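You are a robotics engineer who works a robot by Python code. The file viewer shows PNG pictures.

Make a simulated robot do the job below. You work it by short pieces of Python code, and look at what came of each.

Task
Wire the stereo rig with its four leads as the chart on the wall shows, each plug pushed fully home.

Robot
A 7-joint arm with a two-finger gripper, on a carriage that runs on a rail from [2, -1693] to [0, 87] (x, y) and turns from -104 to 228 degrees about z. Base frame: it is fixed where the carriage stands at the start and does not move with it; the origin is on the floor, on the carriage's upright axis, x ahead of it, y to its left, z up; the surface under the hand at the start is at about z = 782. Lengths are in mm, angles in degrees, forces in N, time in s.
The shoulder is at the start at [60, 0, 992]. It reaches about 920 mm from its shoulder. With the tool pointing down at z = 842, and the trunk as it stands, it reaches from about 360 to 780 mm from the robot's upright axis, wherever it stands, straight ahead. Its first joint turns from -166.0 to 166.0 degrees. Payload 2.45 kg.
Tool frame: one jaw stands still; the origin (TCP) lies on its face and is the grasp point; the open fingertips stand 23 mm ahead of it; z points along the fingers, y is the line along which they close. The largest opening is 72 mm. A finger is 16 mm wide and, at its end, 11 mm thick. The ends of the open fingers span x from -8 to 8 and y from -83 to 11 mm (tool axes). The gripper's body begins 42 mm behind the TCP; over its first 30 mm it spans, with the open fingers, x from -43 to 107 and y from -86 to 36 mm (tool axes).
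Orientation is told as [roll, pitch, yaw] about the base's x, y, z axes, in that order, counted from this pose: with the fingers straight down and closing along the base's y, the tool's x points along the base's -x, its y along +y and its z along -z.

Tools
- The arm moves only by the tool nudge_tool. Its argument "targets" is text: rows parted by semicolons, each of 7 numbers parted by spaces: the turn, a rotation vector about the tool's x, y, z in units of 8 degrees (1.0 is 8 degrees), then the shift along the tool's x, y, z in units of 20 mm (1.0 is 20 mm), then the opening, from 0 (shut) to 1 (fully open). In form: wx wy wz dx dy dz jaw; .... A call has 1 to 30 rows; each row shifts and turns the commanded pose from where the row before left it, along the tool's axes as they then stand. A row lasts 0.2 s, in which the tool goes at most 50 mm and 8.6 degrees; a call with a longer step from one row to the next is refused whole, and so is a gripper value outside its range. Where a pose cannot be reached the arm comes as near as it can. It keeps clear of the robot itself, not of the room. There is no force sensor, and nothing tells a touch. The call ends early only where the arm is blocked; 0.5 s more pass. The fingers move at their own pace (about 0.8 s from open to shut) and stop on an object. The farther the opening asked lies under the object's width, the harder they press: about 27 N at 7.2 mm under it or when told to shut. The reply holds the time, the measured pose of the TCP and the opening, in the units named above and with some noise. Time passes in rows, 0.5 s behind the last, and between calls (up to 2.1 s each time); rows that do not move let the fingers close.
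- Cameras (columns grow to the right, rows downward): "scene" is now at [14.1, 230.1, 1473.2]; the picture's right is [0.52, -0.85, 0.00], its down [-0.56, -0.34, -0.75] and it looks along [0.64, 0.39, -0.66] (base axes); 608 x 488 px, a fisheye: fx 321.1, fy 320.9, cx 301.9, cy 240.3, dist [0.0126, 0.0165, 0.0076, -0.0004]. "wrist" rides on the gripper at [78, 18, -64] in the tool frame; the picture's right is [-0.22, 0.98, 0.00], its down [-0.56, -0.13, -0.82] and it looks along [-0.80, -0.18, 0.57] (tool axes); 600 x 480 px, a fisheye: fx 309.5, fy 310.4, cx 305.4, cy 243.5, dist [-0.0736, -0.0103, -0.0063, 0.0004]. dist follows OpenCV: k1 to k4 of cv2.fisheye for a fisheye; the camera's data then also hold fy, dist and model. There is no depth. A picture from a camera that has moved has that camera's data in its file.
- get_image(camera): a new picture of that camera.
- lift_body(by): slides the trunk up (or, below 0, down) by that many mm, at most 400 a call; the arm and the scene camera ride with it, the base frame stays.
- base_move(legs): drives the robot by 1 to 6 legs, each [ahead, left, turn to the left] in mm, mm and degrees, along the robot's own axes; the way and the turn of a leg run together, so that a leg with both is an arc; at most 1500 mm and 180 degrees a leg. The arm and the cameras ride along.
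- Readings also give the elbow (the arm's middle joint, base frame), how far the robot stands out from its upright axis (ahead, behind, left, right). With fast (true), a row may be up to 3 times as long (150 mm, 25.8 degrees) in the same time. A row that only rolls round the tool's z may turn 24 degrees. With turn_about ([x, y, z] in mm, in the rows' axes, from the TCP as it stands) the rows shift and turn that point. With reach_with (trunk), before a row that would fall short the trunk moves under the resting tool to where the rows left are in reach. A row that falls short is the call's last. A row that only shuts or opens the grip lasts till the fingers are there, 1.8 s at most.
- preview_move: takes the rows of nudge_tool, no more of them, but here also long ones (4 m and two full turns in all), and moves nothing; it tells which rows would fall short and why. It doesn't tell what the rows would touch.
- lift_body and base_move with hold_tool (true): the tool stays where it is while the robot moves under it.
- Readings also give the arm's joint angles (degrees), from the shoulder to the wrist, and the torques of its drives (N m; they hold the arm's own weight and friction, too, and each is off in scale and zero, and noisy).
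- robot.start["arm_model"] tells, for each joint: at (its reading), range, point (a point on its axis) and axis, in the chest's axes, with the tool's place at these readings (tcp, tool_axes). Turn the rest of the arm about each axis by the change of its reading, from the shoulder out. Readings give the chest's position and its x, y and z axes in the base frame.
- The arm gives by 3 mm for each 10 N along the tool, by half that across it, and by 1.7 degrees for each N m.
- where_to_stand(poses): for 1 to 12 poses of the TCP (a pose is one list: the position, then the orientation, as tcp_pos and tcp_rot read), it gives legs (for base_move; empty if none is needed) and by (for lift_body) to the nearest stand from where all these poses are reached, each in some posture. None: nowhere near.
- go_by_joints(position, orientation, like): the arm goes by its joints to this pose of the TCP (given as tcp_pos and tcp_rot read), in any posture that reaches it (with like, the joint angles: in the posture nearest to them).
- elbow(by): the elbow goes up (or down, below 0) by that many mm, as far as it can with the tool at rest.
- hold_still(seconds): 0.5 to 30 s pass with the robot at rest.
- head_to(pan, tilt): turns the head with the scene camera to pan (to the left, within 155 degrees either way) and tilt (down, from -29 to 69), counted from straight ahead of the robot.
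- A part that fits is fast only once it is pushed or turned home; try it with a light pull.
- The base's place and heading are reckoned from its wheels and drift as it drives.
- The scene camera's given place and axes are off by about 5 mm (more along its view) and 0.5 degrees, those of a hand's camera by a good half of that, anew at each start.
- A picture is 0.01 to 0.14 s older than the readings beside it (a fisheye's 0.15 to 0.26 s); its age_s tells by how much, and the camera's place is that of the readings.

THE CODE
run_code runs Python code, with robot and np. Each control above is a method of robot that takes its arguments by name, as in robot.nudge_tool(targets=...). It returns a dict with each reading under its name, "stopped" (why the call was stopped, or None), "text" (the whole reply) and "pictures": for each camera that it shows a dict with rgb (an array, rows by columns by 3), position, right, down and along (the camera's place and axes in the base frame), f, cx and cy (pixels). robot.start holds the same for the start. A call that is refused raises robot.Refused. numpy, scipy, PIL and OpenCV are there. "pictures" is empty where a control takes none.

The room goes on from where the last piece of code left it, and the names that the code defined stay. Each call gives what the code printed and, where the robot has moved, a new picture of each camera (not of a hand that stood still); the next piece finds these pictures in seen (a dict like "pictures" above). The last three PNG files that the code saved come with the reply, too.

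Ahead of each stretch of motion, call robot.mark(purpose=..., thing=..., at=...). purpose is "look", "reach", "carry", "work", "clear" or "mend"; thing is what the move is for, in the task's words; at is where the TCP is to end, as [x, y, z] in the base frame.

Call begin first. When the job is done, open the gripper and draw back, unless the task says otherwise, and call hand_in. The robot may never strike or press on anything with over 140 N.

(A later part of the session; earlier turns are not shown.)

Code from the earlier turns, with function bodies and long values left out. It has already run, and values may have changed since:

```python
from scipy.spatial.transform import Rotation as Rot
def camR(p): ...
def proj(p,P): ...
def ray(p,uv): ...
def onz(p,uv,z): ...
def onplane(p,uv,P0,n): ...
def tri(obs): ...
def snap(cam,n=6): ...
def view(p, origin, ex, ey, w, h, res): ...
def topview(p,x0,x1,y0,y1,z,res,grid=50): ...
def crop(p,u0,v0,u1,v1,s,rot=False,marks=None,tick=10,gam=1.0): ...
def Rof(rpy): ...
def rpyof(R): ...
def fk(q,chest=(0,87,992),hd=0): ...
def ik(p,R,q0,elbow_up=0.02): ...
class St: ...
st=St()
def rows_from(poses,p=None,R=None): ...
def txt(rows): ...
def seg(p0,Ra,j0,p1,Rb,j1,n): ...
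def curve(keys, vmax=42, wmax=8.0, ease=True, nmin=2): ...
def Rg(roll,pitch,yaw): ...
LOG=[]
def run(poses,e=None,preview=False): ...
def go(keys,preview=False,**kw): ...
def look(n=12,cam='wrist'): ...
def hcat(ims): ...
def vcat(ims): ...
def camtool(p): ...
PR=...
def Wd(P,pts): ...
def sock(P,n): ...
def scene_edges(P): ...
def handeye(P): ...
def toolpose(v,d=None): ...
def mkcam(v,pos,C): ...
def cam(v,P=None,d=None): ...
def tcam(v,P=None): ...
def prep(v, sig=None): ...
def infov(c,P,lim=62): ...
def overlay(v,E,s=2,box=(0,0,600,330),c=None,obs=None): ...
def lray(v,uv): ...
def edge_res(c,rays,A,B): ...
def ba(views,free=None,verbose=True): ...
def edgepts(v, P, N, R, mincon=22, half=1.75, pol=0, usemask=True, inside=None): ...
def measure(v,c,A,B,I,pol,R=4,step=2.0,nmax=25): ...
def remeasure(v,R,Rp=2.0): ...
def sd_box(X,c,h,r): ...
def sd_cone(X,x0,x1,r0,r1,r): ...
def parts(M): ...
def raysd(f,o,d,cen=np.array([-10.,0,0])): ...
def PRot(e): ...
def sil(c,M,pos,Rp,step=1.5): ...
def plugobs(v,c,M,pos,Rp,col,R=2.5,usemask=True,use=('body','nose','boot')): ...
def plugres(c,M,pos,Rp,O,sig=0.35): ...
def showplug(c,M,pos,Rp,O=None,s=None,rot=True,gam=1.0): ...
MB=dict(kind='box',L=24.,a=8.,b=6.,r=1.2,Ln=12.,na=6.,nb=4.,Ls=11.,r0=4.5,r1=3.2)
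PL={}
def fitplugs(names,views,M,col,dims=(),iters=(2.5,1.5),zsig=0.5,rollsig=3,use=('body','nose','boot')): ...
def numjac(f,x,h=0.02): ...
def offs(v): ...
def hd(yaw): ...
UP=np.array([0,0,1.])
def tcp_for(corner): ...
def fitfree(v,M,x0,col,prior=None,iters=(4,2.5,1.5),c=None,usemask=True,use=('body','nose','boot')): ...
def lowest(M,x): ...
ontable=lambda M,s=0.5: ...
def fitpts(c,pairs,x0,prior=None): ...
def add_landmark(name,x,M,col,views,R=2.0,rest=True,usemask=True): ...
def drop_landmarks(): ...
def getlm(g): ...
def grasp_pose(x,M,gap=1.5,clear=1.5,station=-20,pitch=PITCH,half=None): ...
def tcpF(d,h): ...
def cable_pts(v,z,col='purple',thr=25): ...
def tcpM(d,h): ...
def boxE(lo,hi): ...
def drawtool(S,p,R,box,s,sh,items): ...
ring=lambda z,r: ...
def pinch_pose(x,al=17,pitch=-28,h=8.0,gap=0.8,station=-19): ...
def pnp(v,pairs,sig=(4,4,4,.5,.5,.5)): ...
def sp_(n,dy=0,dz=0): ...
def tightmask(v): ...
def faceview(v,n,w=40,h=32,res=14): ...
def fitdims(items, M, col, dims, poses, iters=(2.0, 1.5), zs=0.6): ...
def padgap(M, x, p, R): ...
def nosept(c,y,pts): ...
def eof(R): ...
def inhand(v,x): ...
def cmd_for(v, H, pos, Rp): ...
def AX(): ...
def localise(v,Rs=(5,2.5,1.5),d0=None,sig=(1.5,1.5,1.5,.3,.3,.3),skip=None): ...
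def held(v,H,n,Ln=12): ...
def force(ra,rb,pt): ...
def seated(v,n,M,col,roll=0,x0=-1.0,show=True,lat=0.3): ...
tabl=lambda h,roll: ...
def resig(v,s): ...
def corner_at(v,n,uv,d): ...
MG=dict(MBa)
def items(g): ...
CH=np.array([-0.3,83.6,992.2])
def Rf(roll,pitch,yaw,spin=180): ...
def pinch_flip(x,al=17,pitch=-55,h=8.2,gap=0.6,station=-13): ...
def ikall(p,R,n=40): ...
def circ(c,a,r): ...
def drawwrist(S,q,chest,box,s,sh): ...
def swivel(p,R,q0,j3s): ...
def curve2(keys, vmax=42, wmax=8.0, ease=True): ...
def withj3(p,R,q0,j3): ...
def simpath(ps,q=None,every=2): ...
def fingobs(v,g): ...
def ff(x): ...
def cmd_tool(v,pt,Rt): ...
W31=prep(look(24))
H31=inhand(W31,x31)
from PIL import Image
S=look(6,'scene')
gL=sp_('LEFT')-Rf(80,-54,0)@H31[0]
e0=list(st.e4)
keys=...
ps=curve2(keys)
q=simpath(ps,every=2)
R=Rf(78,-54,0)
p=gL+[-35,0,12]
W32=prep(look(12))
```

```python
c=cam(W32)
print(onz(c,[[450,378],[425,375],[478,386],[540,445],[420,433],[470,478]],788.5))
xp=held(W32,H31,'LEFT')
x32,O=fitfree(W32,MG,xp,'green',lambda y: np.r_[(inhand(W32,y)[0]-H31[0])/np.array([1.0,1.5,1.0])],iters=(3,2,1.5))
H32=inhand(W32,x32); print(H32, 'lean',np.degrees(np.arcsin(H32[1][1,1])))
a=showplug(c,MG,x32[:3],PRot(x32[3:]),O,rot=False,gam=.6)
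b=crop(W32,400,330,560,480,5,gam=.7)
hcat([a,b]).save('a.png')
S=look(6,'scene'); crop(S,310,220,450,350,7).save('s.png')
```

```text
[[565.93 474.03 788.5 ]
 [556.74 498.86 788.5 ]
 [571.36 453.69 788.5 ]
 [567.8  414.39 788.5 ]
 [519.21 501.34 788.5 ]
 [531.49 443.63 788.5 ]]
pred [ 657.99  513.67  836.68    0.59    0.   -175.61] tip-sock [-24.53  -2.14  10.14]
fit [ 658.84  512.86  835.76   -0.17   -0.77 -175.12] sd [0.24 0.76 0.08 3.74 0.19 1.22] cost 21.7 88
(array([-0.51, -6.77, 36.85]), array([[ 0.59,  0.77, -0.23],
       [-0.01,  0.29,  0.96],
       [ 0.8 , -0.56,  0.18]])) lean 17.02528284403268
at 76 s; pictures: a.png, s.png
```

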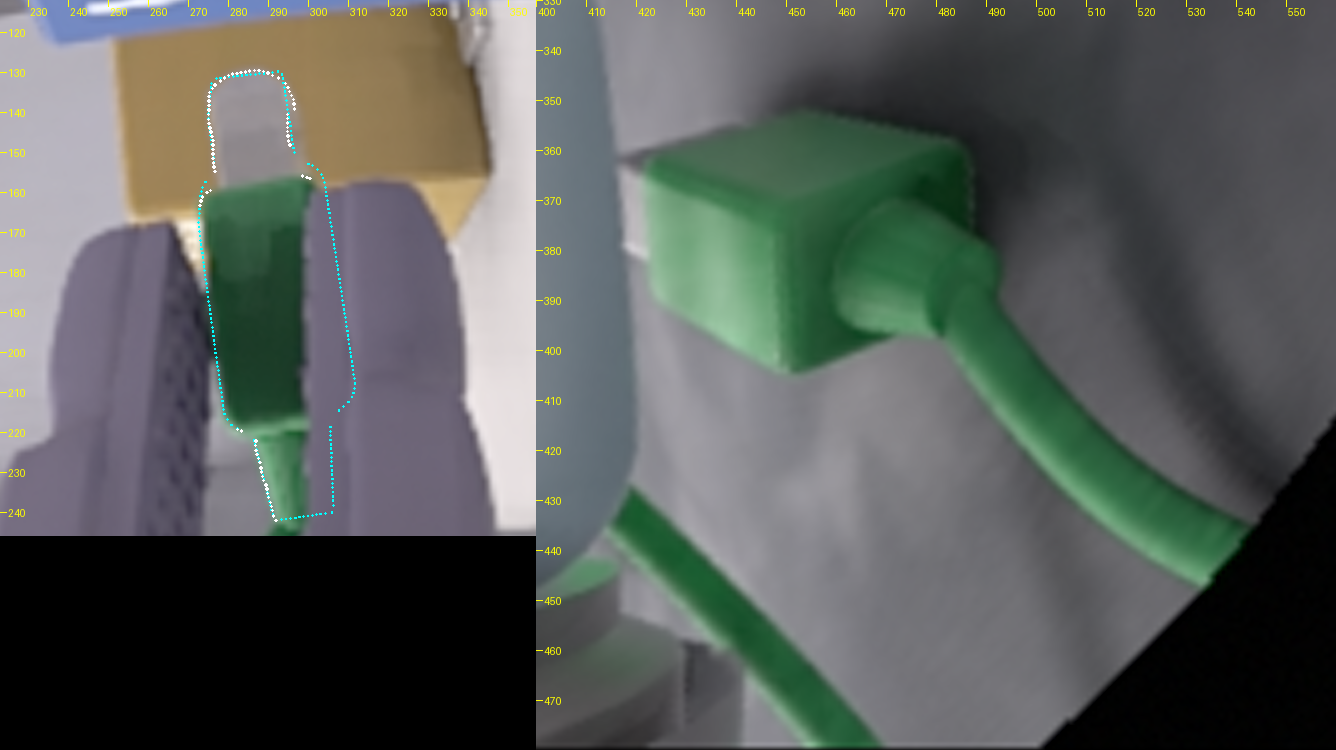

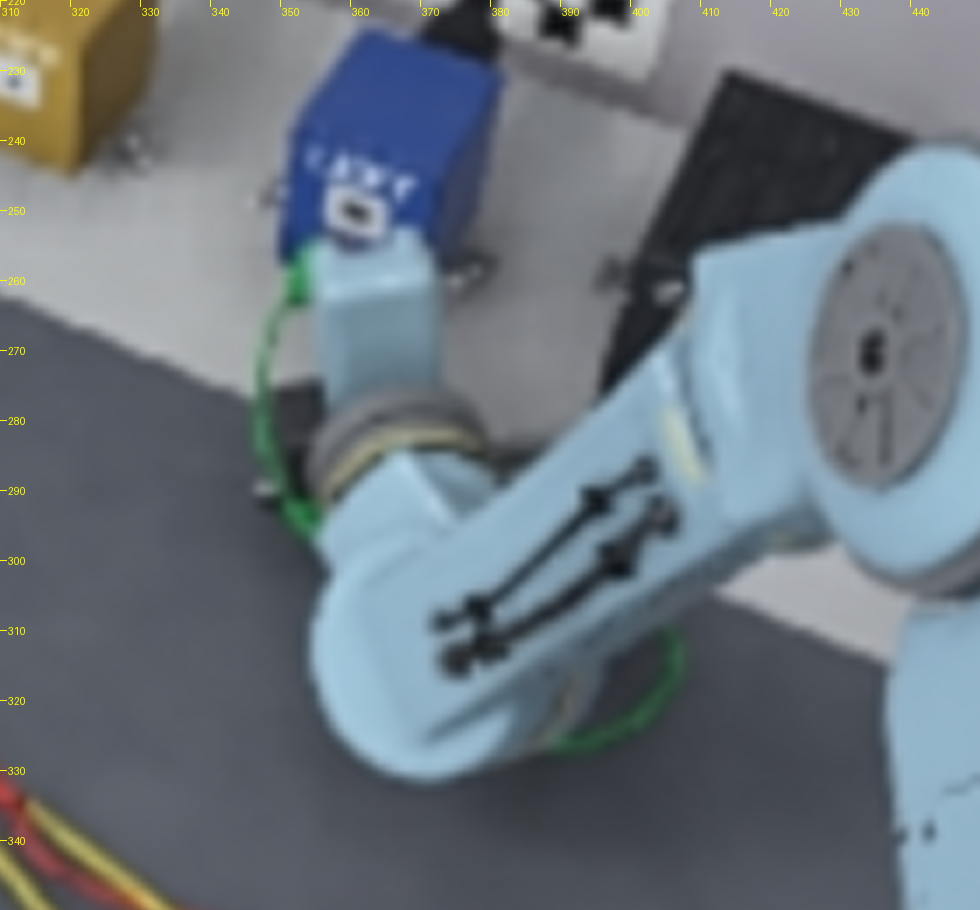

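```python
print([ (round(r['time_s']),r['grip_width']) for _,_,r in LOG][-32:])
tc=tcam(W32)
hcat([crop(W31,255,120,335,250,7,gam=.7),crop(W32,255,120,335,250,7,gam=.5)]).save('a.png')
def pivot(H,d):
    # the plug turns by d degrees (lean lessens) about its edge on the fixed pad
    ax=H[1][:,0]; cs=[H[0]+H[1]@np.array([0,a,b]) for a in (7.4,-7.4) for b in (5.4,-5.4)]; c0=max(cs,key=lambda c:c[1])
    best=None
    for s_ in (1,-1):
        Rr=Rot.from_rotvec(ax*np.radians(d*s_)).as_matrix(); Hn=(c0+Rr@(H[0]-c0),Rr@H[1])
        if best is None or abs(Hn[1][1,1])<abs(best[1][1,1]): best=Hn
    return best
p_,R_=toolpose(W32); ims=[]
for d in (4,7,10):
    H=pivot(H31,d); xp=np.r_[p_+R_@H[0],Rot.from_matrix(R_@H[1]).as_euler('ZYX',degrees=True)]
    x,O=fitfree(W32,MG,xp,'green',lambda y: np.r_[(y[:3]-xp[:3])/np.array([.5,.3,.4]),(y[3]-xp[3])/1.5,(y[5]-xp[5])/0.5],iters=(3,2,1.5))
    print(d,xp,x-xp); ims.append(showplug(cam(W32),MG,x[:3],PRot(x[3:]),O,rot=False,gam=.6))
hcat(ims).save('b.png')
```

```text
[(3, 54.4), (7, 25.9), (9, 25.9), (11, 25.9), (12, 25.9), (15, 12.0), (19, 26.1), (21, 17.5), (23, 13.0), (28, 12.3), (30, 12.3), (31, 12.3), (32, 12.3), (33, 12.3), (34, 12.3), (35, 12.3), (36, 12.3), (38, 19.3), (43, 19.3), (45, 12.9), (50, 12.5), (51, 12.5), (53, 11.9), (55, 12.3), (56, 12.5), (59, 24.0), (62, 25.4), (68, 20.5), (70, 20.5), (72, 13.0), (76, 11.9)]
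fit [ 658.55  513.92  835.83    0.29   -0.94 -179.54] sd [0.21 0.29 0.1  1.4  0.21 0.49] cost 27.5 87
4 [ 657.98  514.07  836.18    0.59    0.   -179.61] [ 0.57 -0.14 -0.35 -0.29 -0.95  0.07]
fit [657.86 514.31 835.61  -0.4   -0.7  177.41] sd [0.19 0.29 0.1  1.29 0.21 0.49] cost 14.5 75
7 [657.98 514.34 835.79   0.59   0.   177.39] [-0.12 -0.03 -0.18 -0.99 -0.7   0.02]
fit [658.07 514.54 835.47   0.06  -0.42 174.42] sd [0.22 0.29 0.08 1.39 0.18 0.46] cost 14.0 76
10 [657.98 514.6  835.38   0.59   0.   174.39] [ 0.09 -0.05  0.09 -0.53 -0.42  0.03]
at 76 s; pictures: a.png, b.png
```

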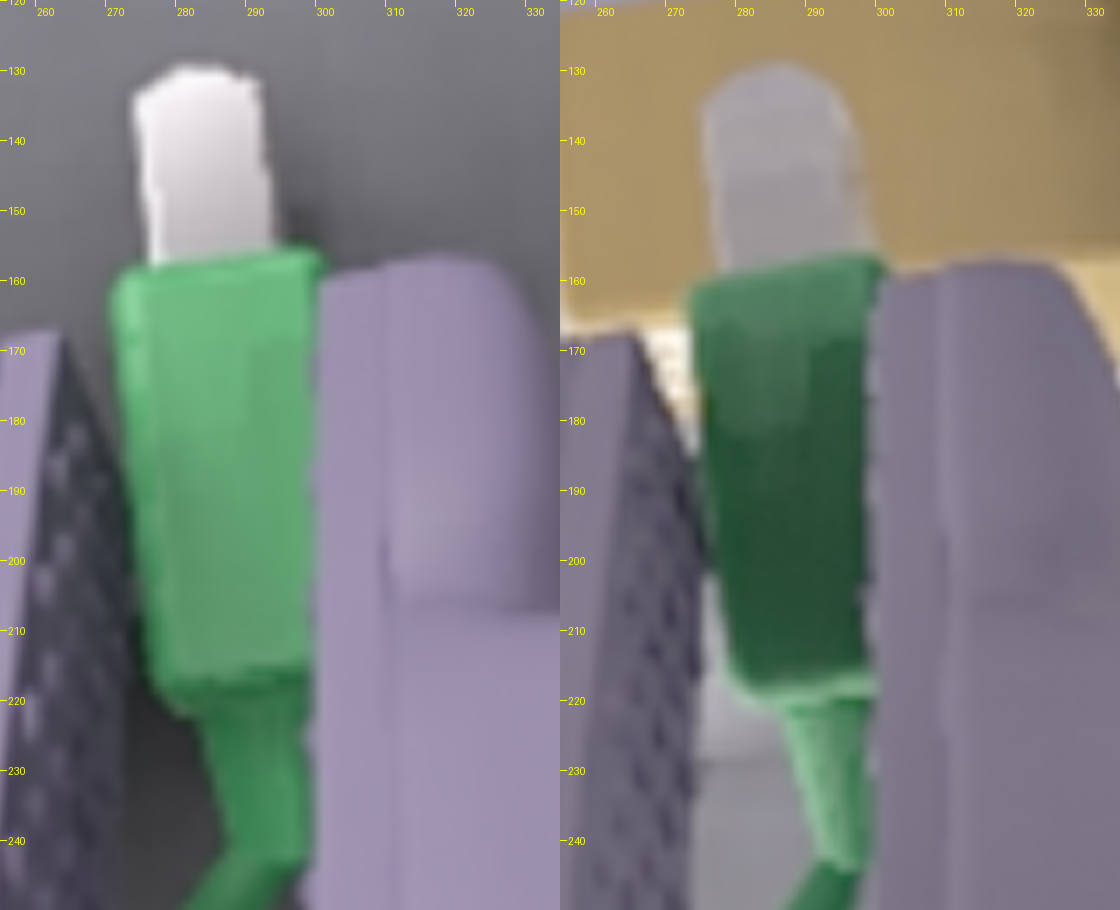

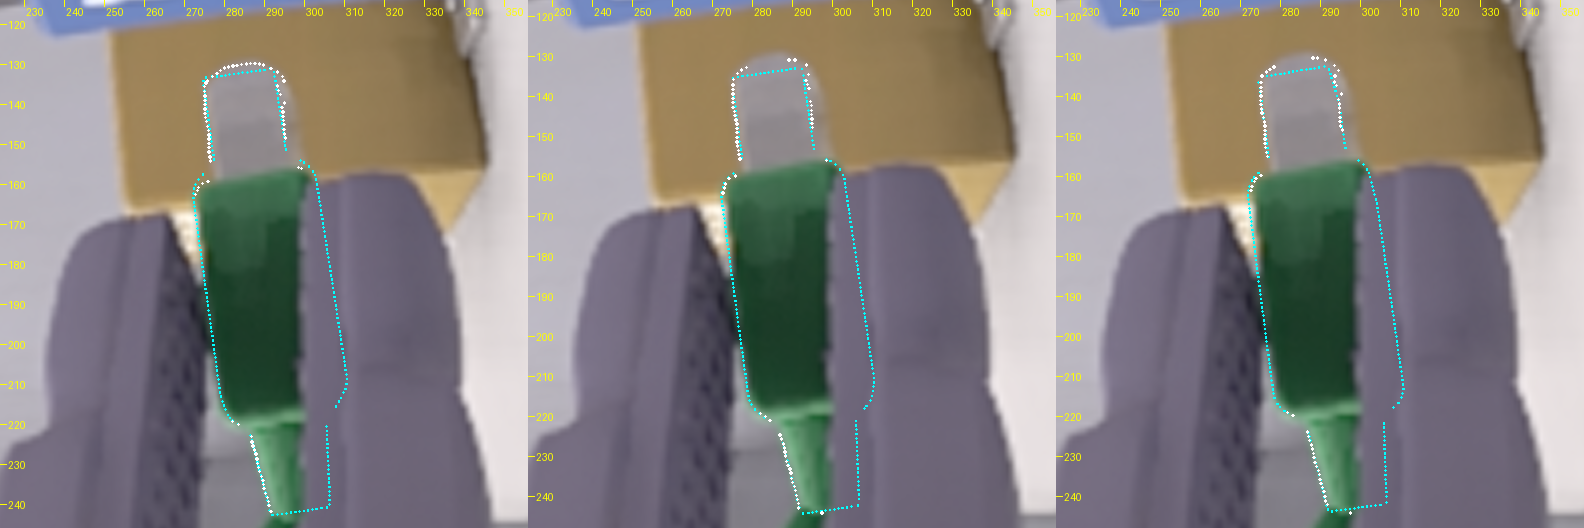

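```python
H=pivot(H31,9); xp=np.r_[p_+R_@H[0],Rot.from_matrix(R_@H[1]).as_euler('ZYX',degrees=True)]
x32,O=fitfree(W32,MG,xp,'green',lambda y: np.r_[(y[:3]-xp[:3])/np.array([.5,.3,.4]),(y[3]-xp[3])/1.5,(y[5]-xp[5])/0.5],iters=(3,2,1.5))
H32=inhand(W32,x32)
def aim(v,H,n,d,e,Ln=11.7,dy=0,dz=0):
    # commanded pose with the plug's tip d mm inside socket n
    Rp=PRot(e); tip=sp_(n,dy,dz)+d*AX(); return cmd_for(v,H,tip-Rp@[Ln,0,0],Rp)
eG=[PR['psi'],1.2,178.3]
p1,R1=aim(W32,H32,'LEFT',-5,eG); print(p1,eof(R1@Rot.from_euler('z',180,degrees=True).as_matrix()))
pS,RS=aim(W32,H32,'LEFT',14,eG)
q1=simpath([(p1,R1,0),(pS,RS,0)],every=1)
for pp,RR in ((p1,R1),(pS,RS)):
    q_,_=ik(pp,RR,q1); k=fk(q_,CH); print('wrist',k[2][5],'a6',k[3][5],'a5',k[3][4],'cam',pp+RR@[85,20,-70])
ps=seg(st.p,st.R,0,p1,R1,0,3); ps=ps+[ps[-1]]
print(run(ps,preview=True))
```

```text
fit [657.95 514.51 835.5   -0.16  -0.48 175.32] sd [0.21 0.29 0.08 1.38 0.19 0.46] cost 11.7 75
[650.78 493.63 825.64] [ 80.84 -43.49 -10.1 ]
0 [651. 494. 826.] [-24.  66.  15.  94. 156.  72.  51.] 0.0 elbow [ 407.  249. 1126.] a6z -0.52
1 [670. 494. 826.] [-23.  67.  16.  90. 156.  68.  53.] 0.0 elbow [ 412.  245. 1118.] a6z -0.5
wrist [504.94 387.47 846.58] a6 [ 0.79 -0.33 -0.52] a5 [ 0.2   0.38 -0.9 ] cam [644.6  381.91 823.3 ]
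wrist [523.94 387.48 846.61] a6 [ 0.8  -0.34 -0.5 ] a5 [ 0.24  0.4  -0.88] cam [663.6  381.93 823.34]
every row is in reach
at 76 s; pictures: scene, wrist
```

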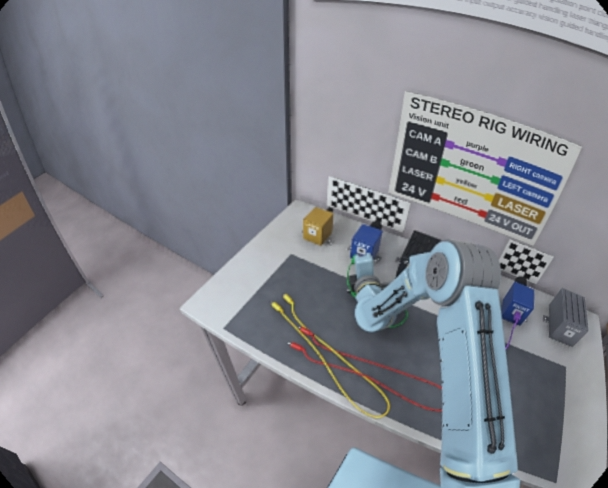

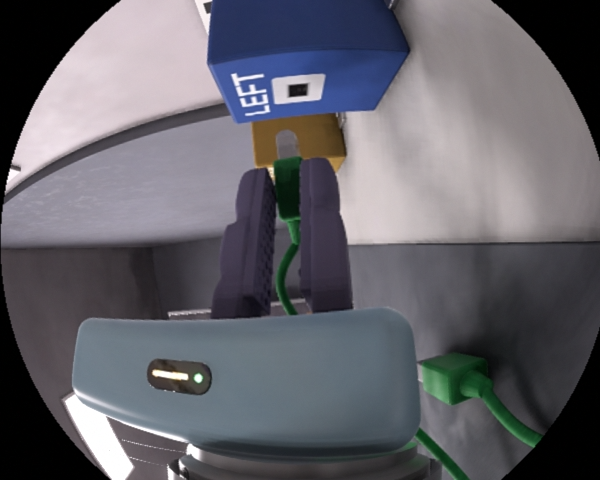

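```python
r=run(ps); rfree=r
W33=prep(look(12)); localise(W33,d0=W32,Rs=(4,2.5,1.5))
xp=held(W33,H32,'LEFT',11.7)
x33,O=fitfree(W33,MG,xp,'green',lambda y: np.r_[(y[:3]-xp[:3])/np.array([.3,.3,.4]),(y[3]-xp[3])/1.0,(y[5]-xp[5])/1],iters=(2,1.5),use=('body','boot'))
c=cam(W33)
def nosebox(x,d0=0,d1=11.7): return np.array([x[:3]+PRot(x[3:])@[d,a,b] for d in (d0,d1) for a in (-6,6) for b in (-4,4)])
slot=np.array([sp_('LEFT',a,b) for a in (-6.5,6.5) for b in (-4.65,4.65)])
hcat([crop(W33,250,90,340,190,9,gam=.7),crop(W33,250,90,340,190,9,gam=.7,marks=np.r_[proj(c,nosebox(xp)),proj(c,slot)])]).save('a.png')
faceview(W33,'LEFT').save('b.png')
```

```text
t 77.4 stopped None tcp [650.0, 493.9, 825.5] [-83.3, 6.2, 126.9] grip 11.9
  cmd [650.78 493.63 825.64] err [-0.78  0.27 -0.14] rot err [0.06 0.07 0.11]
  q [-23.8, 65.8, 15.7, 93.9, 155.6, 71.7, 51.1] tau [-0.9, -22.68, 2.32, -3.5, -0.13, 0.75, -0.12] elbow [409.9, 249.0, 1125.7] chest [0.2, 83.6, 993.5]
loc: off [-1.51 -2.62 -1.06] rot [-0.12  0.51  0.1 ] mad 0.11 {'m_far': 11, 'm_l': 3, 'pLEFT_t': 10, 'pLEFT_b': 7, 'pLEFT_l': 6, 'pLEFT_r': 10, 'fLAS_b': 4, 'fLEFT_b': 9}
pred [677.83 515.72 826.49   0.13   1.6  178.33] tip-sock [-4.99 -0.18 -0.38]
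fit [677.79 515.77 826.22   0.01   2.16 178.52] sd [0.19 0.29 0.19 0.96 0.41 0.97] cost 3.4 37
at 77 s; pictures: scene, wrist, a.png, b.png
```

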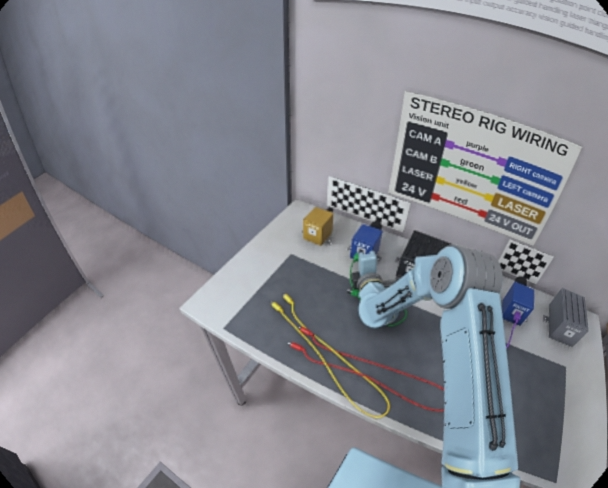

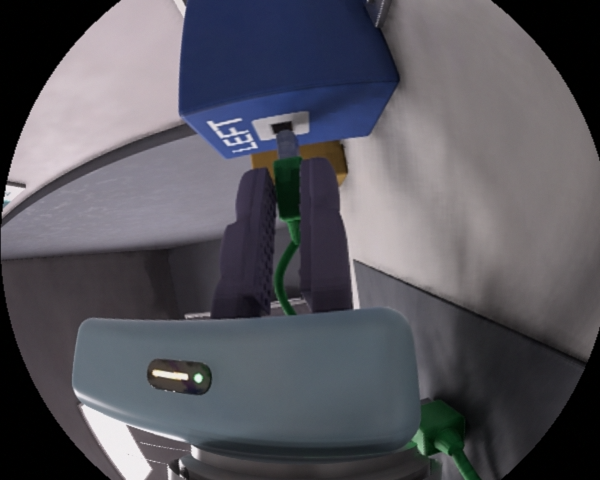

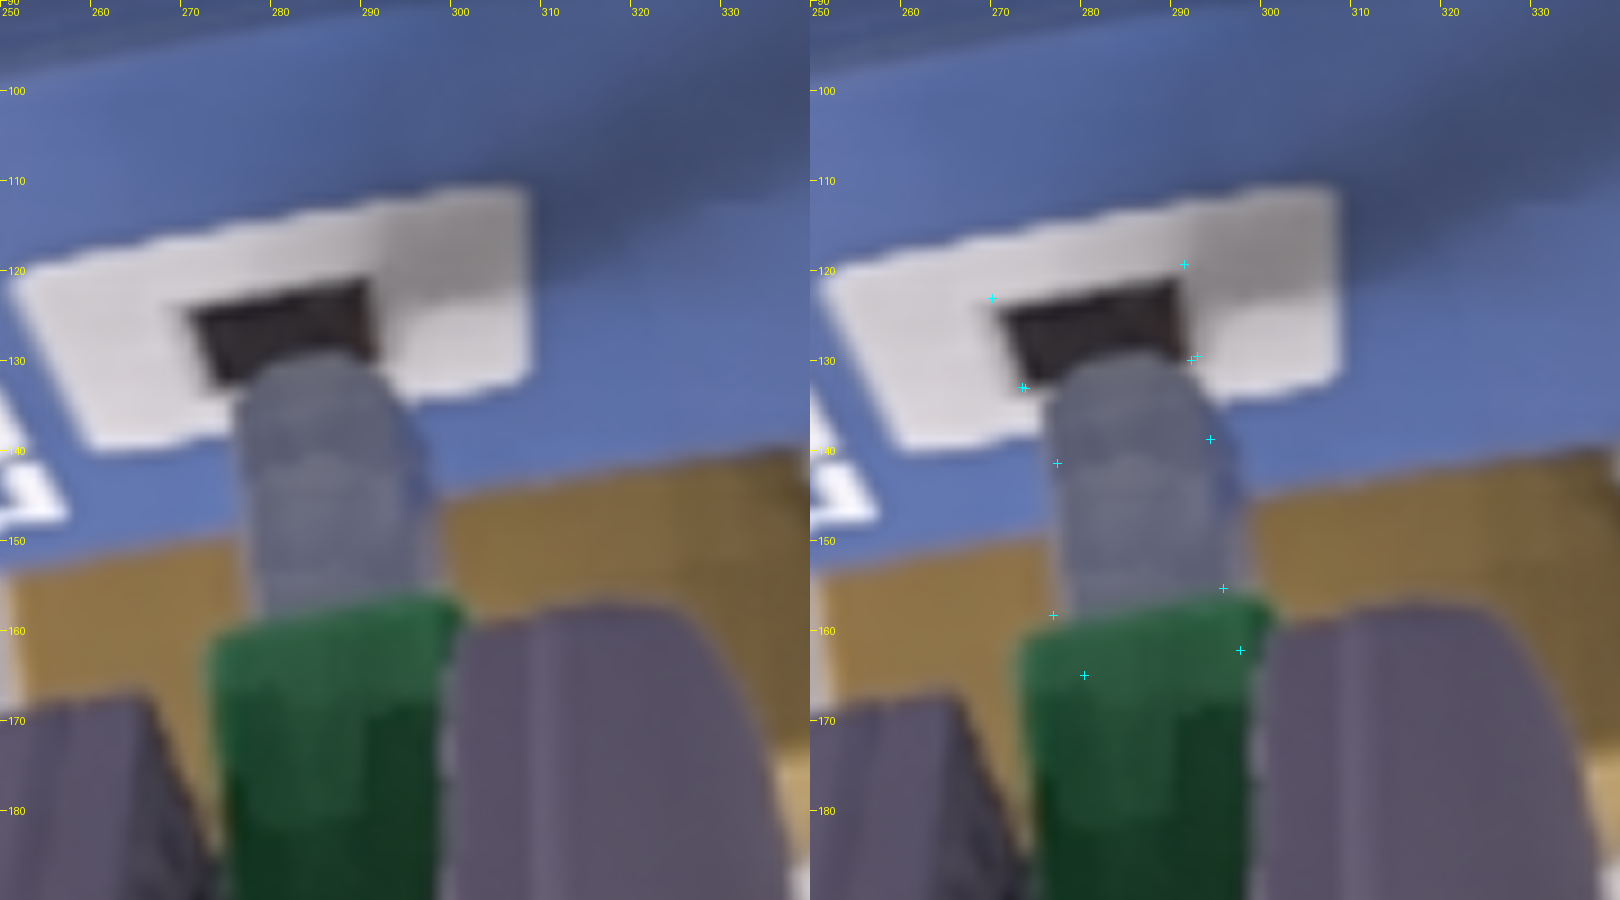

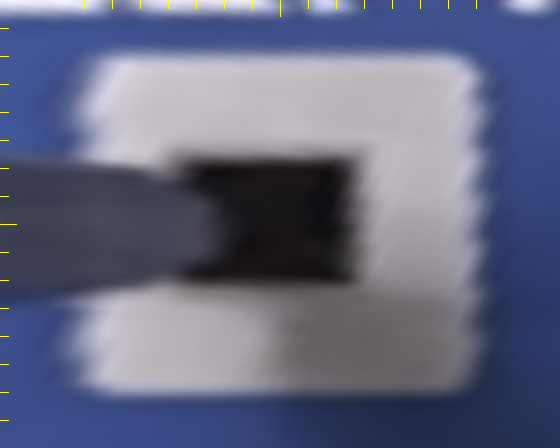

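```python
x33b=x33.copy(); x33b[2]-=0.15; H33=inhand(W33,x33b)
eG=[PR['psi'],1.4,178.5]
p2,R2=aim(W33,H33,'LEFT',3,eG); print(p2-st.p)
pm=p2-6*AX()
robot.mark(purpose='work',thing='green plug into LEFT camera',at=[float(a) for a in p2+9*AX()])
r=run([(pm,R2,0),(p2-3*AX(),R2,0),(p2,R2,0),(p2,R2,0)])
W34=prep(look(12)); localise(W34,d0=W33,Rs=(3,2,1.5))
xp=held(W34,H33,'LEFT',11.7); force(rfree,r,sp_('LEFT'))
c=cam(W34)
hcat([crop(W33,250,90,340,190,8,gam=.7),crop(W34,250,90,340,190,8,gam=.7,marks=np.r_[proj(c,nosebox(xp)),proj(c,slot)])]).save('a.png')
```

```text
[8.08 0.09 0.46]
t 78.3 stopped None tcp [656.5, 493.8, 826.1] [-83.8, 6.8, 127.0] grip 11.9
  cmd [658.86 493.73 826.11] err [-2.36  0.07 -0.01] rot err [-0.1   0.07  0.19]
  q [-23.6, 66.3, 15.6, 92.5, 155.1, 71.2, 51.2] tau [1.35, -23.23, 1.72, -4.22, 0.11, 0.92, -0.13] elbow [411.4, 249.8, 1125.6] chest [-0.0, 83.6, 993.5]
loc: off [-2.98 -1.94 -0.69] rot [-0.3   0.63  0.22] mad 0.11 {'m_far': 9, 'm_l': 4, 'pLEFT_t': 9, 'pLEFT_b': 6, 'pLEFT_l': 5, 'pLEFT_r': 10, 'fLAS_b': 6, 'fLEFT_b': 10}
pred [684.29 516.65 827.14   0.21   1.52 178.33] tip-sock [1.47 0.76 0.28]
force by the arm [ 2.29 -0.64  0.17] sd [1.16 0.87 0.61] res [ 1.71 -0.23  0.47  0.05 -0.87 -0.6  -0.42]
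at 78 s; pictures: scene, wrist, a.png
```

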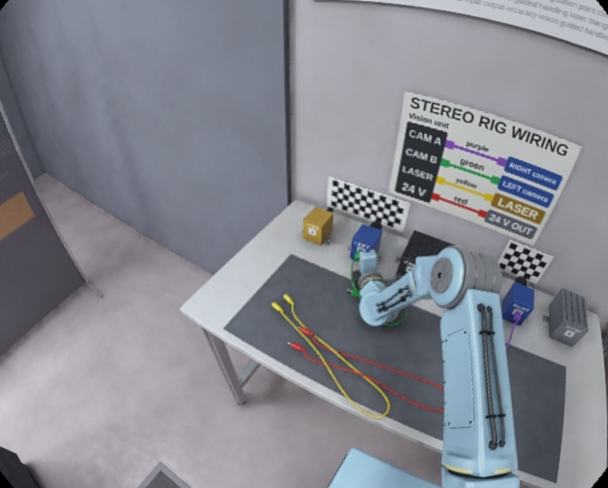

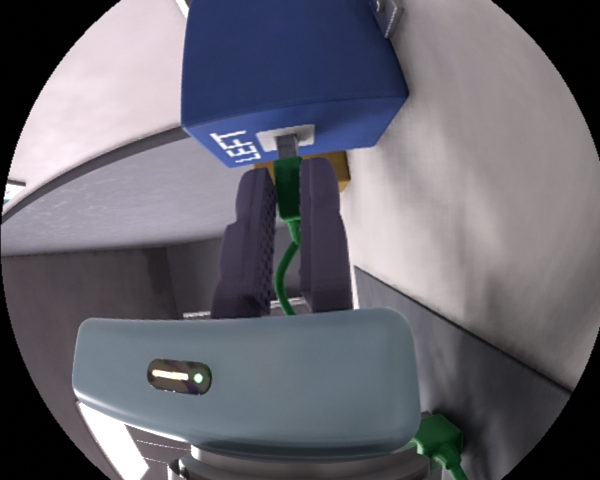

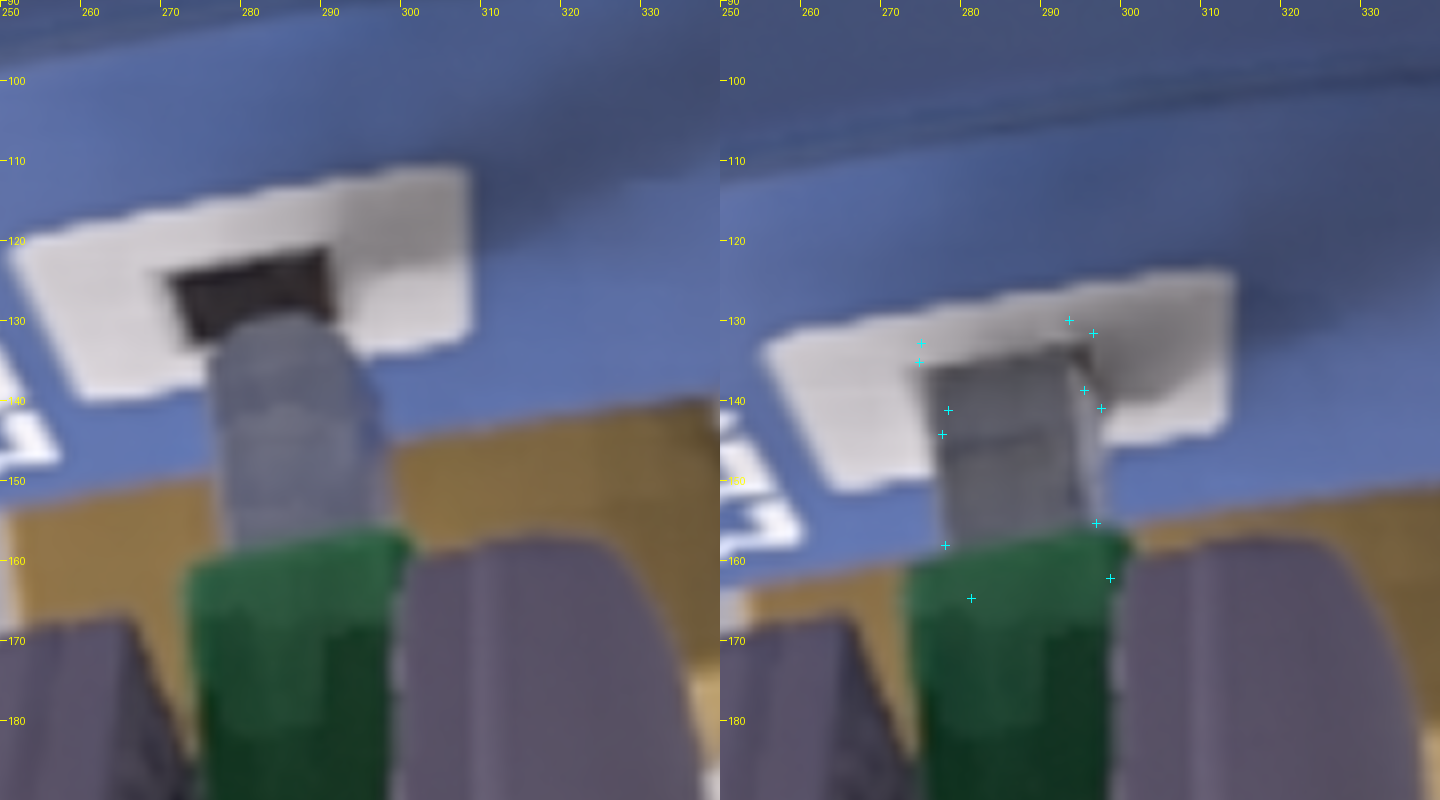

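```python
p3=p2+14.0*AX()+np.array([0,0.6,-0.1])
r=run([(p2+(p3-p2)*np.array([t,1,1]),R2,0) for t in (.25,.5,.75,1,1)]); rpush=r
W35=prep(look(12)); localise(W35,d0=W34,Rs=(6,3,2,1.5),sig=(2.5,1.5,1.5,.5,.5,.5))
xp=held(W35,H33,'LEFT',11.7); force(rfree,r,sp_('LEFT'))
xs,im=seated(W35,'LEFT',MG,'green',roll=180)
hcat([crop(W35,250,110,340,230,7,gam=.7),im]).save('a.png')
```

```text
t 79.5 stopped None tcp [664.7, 494.7, 825.5] [-84.0, 6.6, 127.6] grip 11.9
  cmd [672.86 494.35 826.01] err [-8.16  0.35 -0.51] rot err [0.18 0.04 0.82]
  q [-22.9, 67.0, 15.9, 90.8, 154.1, 69.5, 52.2] tau [5.94, -25.33, 0.77, -8.32, 1.43, 1.4, -0.16] elbow [415.4, 243.3, 1117.8] chest [-0.7, 84.7, 993.2]
loc: off [-10.29  -3.11  -0.88] rot [-0.06  0.8   0.9 ] mad 0.16 {'m_far': 16, 'm_l': 5, 'pLEFT_t': 7, 'pLEFT_b': 6, 'pLEFT_l': 4, 'pLEFT_r': 8, 'fLAS_b': 4, 'fLEFT_b': 9}
pred [690.69 516.43 826.86   0.89   1.69 178.56] tip-sock [ 7.87  0.68 -0.02]
force by the arm [16.1   2.48 -0.67] sd [1.18 0.91 0.62] res [ 2.9  -1.08  3.59  0.5   1.21 -1.56 -1.98]
fit [694.44 515.91 826.79   0.11   0.32 179.07] sd [7.95 0.3  0.21 1.   0.97 1.8 ] cost 2.6 16
  shoulder - plate [-0.07 -0.02  0.25]
at 79 s; pictures: scene, wrist, a.png
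```

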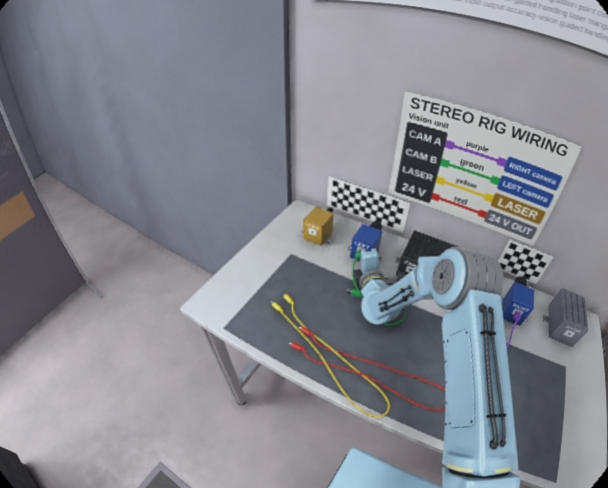

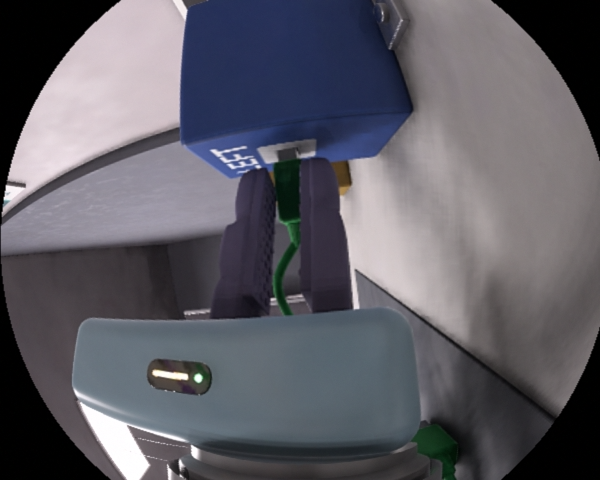

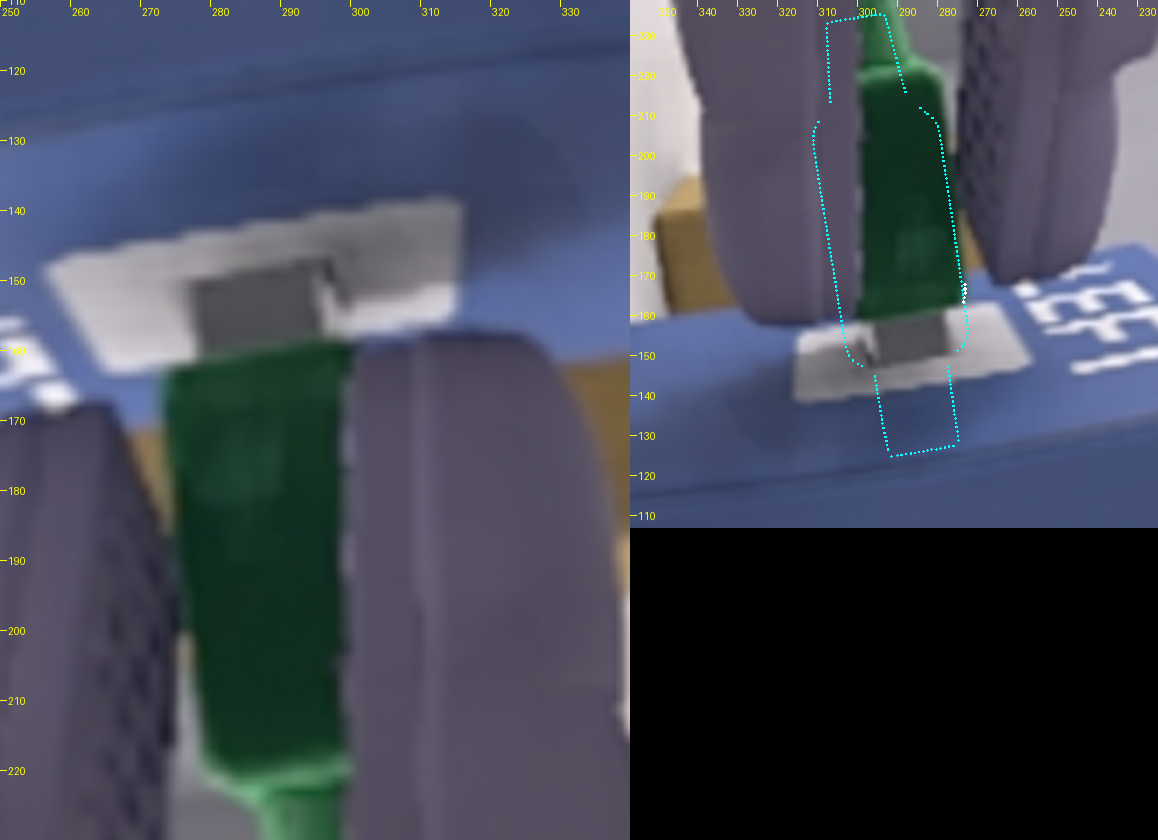

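```python
for i,(p,R,r_) in enumerate(LOG):
    if 27<r_['time_s']<39 or 49<r_['time_s']<57 or r_['time_s']>75:
        Rm=Rof(r_['tcp_rot']); print(i,r_['time_s'],p.round(1),(np.array(r_['tcp_pos'])-p).round(1),Rot.from_matrix(Rm@R.T).as_rotvec(degrees=True).round(1),r_['grip_width'],r_['joint torques'])
force(W34['rd'],rpush,sp_('LEFT'))
rs=[robot.get_image(camera='scene') for i in range(6)]
print([k for k in rs[0].keys()])
S=look(8,'scene'); crop(S,320,220,450,340,8).save('s.png')
Image.fromarray(W35['rgb'].astype(np.uint8)).resize((1200,960),Image.LANCZOS).save('w.png')
```

```text
9 28.2 [630.9 201.5 834. ] [-0.1  1.6 -0.4] [-0.3  0.1  0.2] 12.3 [-1.71, -21.47, -4.48, -2.1, -0.75, 0.45, -0.12]
10 29.6 [658.3 204.1 824.2] [ 0.2  0.4 -0.9] [-0.4 -0.1  0.1] 12.3 [-1.15, -21.61, -4.96, -2.51, -0.78, 0.47, -0.14]
11 30.7 [664.3 204.  824.7] [-1.5  2.   0.5] [-0.2 -0.2 -0.1] 12.3 [0.83, -21.99, -5.66, -3.05, -1.19, 0.04, -0.17]
12 31.6 [668.3 204.5 824.7] [-3.1  0.9  1. ] [-0.1 -0.1 -0.3] 12.3 [0.95, -22.45, -5.72, -3.67, -1.66, -0.31, -0.27]
13 32.9 [678.8 204.5 824.7] [-6.1  1.3 -0.4] [-0.5 -0.2 -1. ] 12.3 [1.88, -22.16, -5.43, -5.62, -2.68, -2.34, -0.4]
14 34.1 [682.3 203.8 825. ] [-7.4  1.8  0.9] [-0.  -0.  -0.8] 12.3 [2.5, -22.79, -5.59, -5.27, -2.62, -2.28, -0.3]
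15 35.2 [672.8 204.3 825. ] [0.9 2.1 0.6] [-0.2 -0.1  0.7] 12.3 [-0.99, -20.73, -3.7, -0.35, 0.72, 1.45, -0.17]
16 35.7 [671.2 204.3 825. ] [4.  0.7 1.2] [-0.4 -0.1  0.8] 12.3 [-1.31, -20.94, -3.52, -0.13, 1.09, 1.93, -0.19]
17 37.6 [661.9 230.3 834. ] [1.1 1.1 0.6] [-0.1 -0.1 -0.2] 19.3 [-0.77, -22.13, -4.68, -2.9, -0.75, 0.51, -0.26]
20 50.1 [628.6  45.5 842.3] [-1.3  1.7 -0.6] [-0.1  0.2 -0.1] 12.5 [-1.01, -19.43, -6.06, -0.91, -0.33, 0.77, -0.2]
21 51.4 [655.1  43.4 825.9] [-0.7  0.9  1.1] [-0.  -0.1 -0.1] 12.5 [-0.57, -20.34, -6.12, -1.02, -0.36, 0.73, -0.13]
22 52.9 [664.6  45.1 825.4] [-3.2  0.8  0.9] [ 0.1 -0.2 -0.5] 11.9 [-0.17, -20.59, -6.85, -2.58, -0.96, 0.33, -0.19]
23 54.6 [679.1  45.4 825.4] [-8.1  1.2  1.3] [-0.3 -0.4 -1.4] 12.3 [-0.37, -21.37, -6.96, -6.4, -2.48, -1.47, -0.29]
24 55.5 [668.3  45.4 825.4] [1.7 1.2 1.9] [-0.2 -0.2  0.3] 12.5 [-0.87, -18.13, -4.36, 1.48, 0.75, 1.05, -0.08]
30 76.1 [630.9 492.2 834.8] [-0.6  0.9 -0.4] [-0.1 -0.1 -0.1] 11.9 [-0.28, -23.09, 1.71, -3.43, -0.31, 0.8, -0.09]
31 77.4 [650.8 493.6 825.6] [-0.8  0.3 -0.1] [0.1 0.1 0.1] 11.9 [-0.9, -22.68, 2.32, -3.5, -0.13, 0.75, -0.12]
32 78.3 [658.9 493.7 826.1] [-2.4  0.1 -0. ] [-0.1  0.1  0.2] 11.9 [1.35, -23.23, 1.72, -4.22, 0.11, 0.92, -0.13]
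33 79.5 [672.9 494.3 826. ] [-8.2  0.4 -0.5] [0.2 0.  0.8] 11.9 [5.94, -25.33, 0.77, -8.32, 1.43, 1.4, -0.16]
force by the arm [13.9   3.22 -0.88] sd [1.18 0.91 0.62] res [ 1.25 -0.87  3.13  0.51  2.09 -0.95 -1.49]
['stopped', 'text', 'taken', 'pictures']
at 79 s; pictures: s.png, w.png
```

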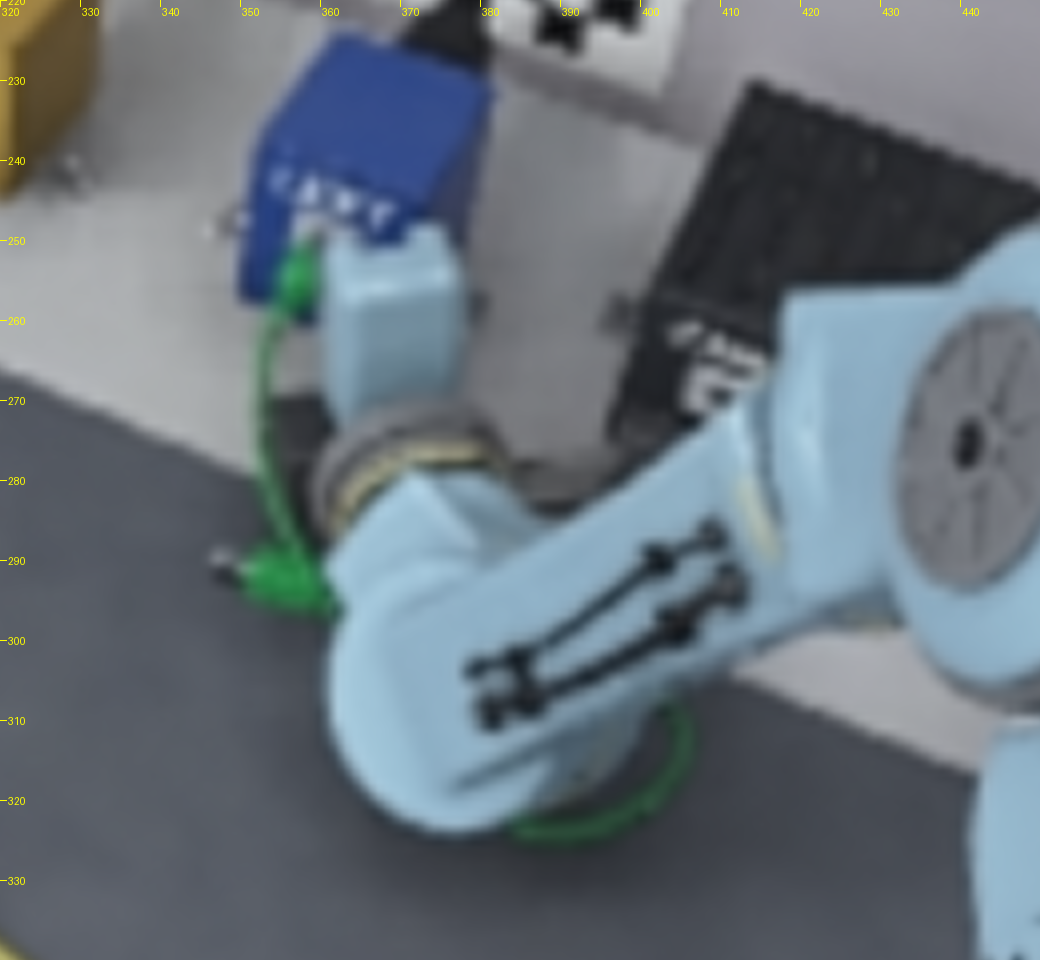

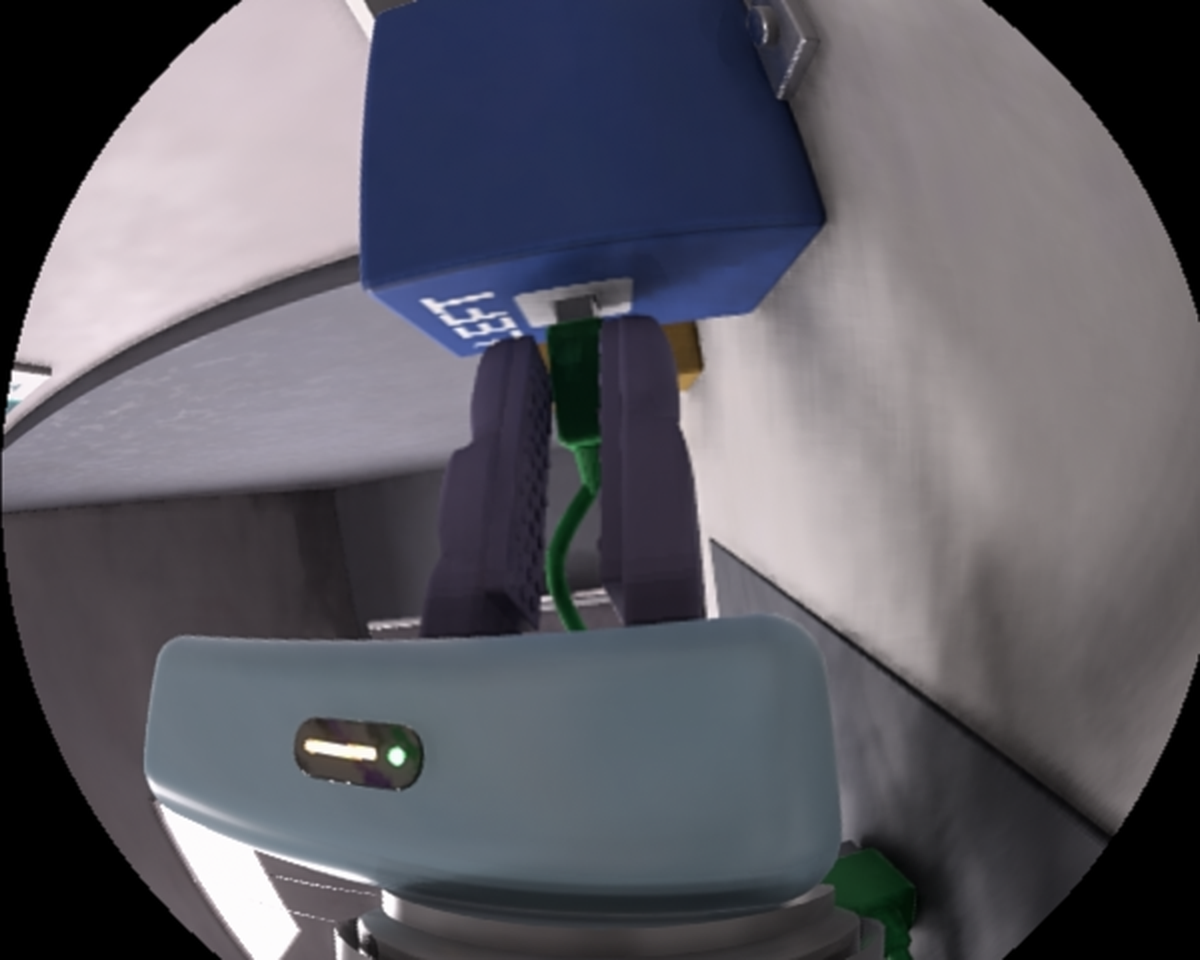

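```python
def about(p,R,pt,rv):
    Rr=Rot.from_rotvec(rv,degrees=True).as_matrix(); return pt+Rr@(p-pt),Rr@R
plugc=st.p+st.R@H33[0]
ps=[about(st.p,st.R,plugc,np.array([3.5,0,-0.4])*t)+(0,) for t in (.5,1,1)]
q_,_=ik(ps[-1][0],ps[-1][1],np.array(st.last['joint angles'])); print(q_,fk(q_,CH)[2][5],fk(np.array(st.last['joint angles']),CH)[2][5])
r=run(ps)
W36=prep(look(12)); localise(W36,d0=W35,Rs=(8,5,3,2,1.5),sig=(2.5,1.5,1.5,.5,.5,.5))
force(rfree,r,sp_('LEFT'))
hcat([crop(W35,250,110,340,230,7,gam=.7),crop(W36,250,110,340,230,7,gam=.7)]).save('a.png')
```

```text
[-22.46  68.31  16.66  88.73 153.61  71.26  53.62] [525.97 388.44 837.07] [519.46 385.68 842.58]
t 80.2 stopped None tcp [666.6, 494.4, 824.5] [-86.0, 4.1, 126.6] grip 11.9
  cmd [672.69 494.73 824.51] err [-6.09 -0.33 -0.01] rot err [-0.13 -0.08  0.4 ]
  q [-22.6, 68.2, 16.6, 89.7, 153.1, 72.3, 53.2] tau [2.83, -23.68, 1.08, -6.4, 0.85, 1.15, -0.14] elbow [414.6, 244.6, 1107.2] chest [0.5, 84.2, 993.4]
loc: off [-6.51 -2.37 -0.61] rot [-0.71  0.8   0.58] mad 0.16 {'m_far': 7, 'm_l': 5, 'pLEFT_t': 3, 'pLEFT_b': 4, 'pLEFT_r': 7, 'fLAS_b': 5, 'fLEFT_b': 9}
force by the arm [10.18  1.64 -0.86] sd [1.18 0.9  0.61] res [ 0.74  0.02  1.43  0.14  0.6  -0.13 -0.96]
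at 80 s; pictures: scene, wrist, a.png
```

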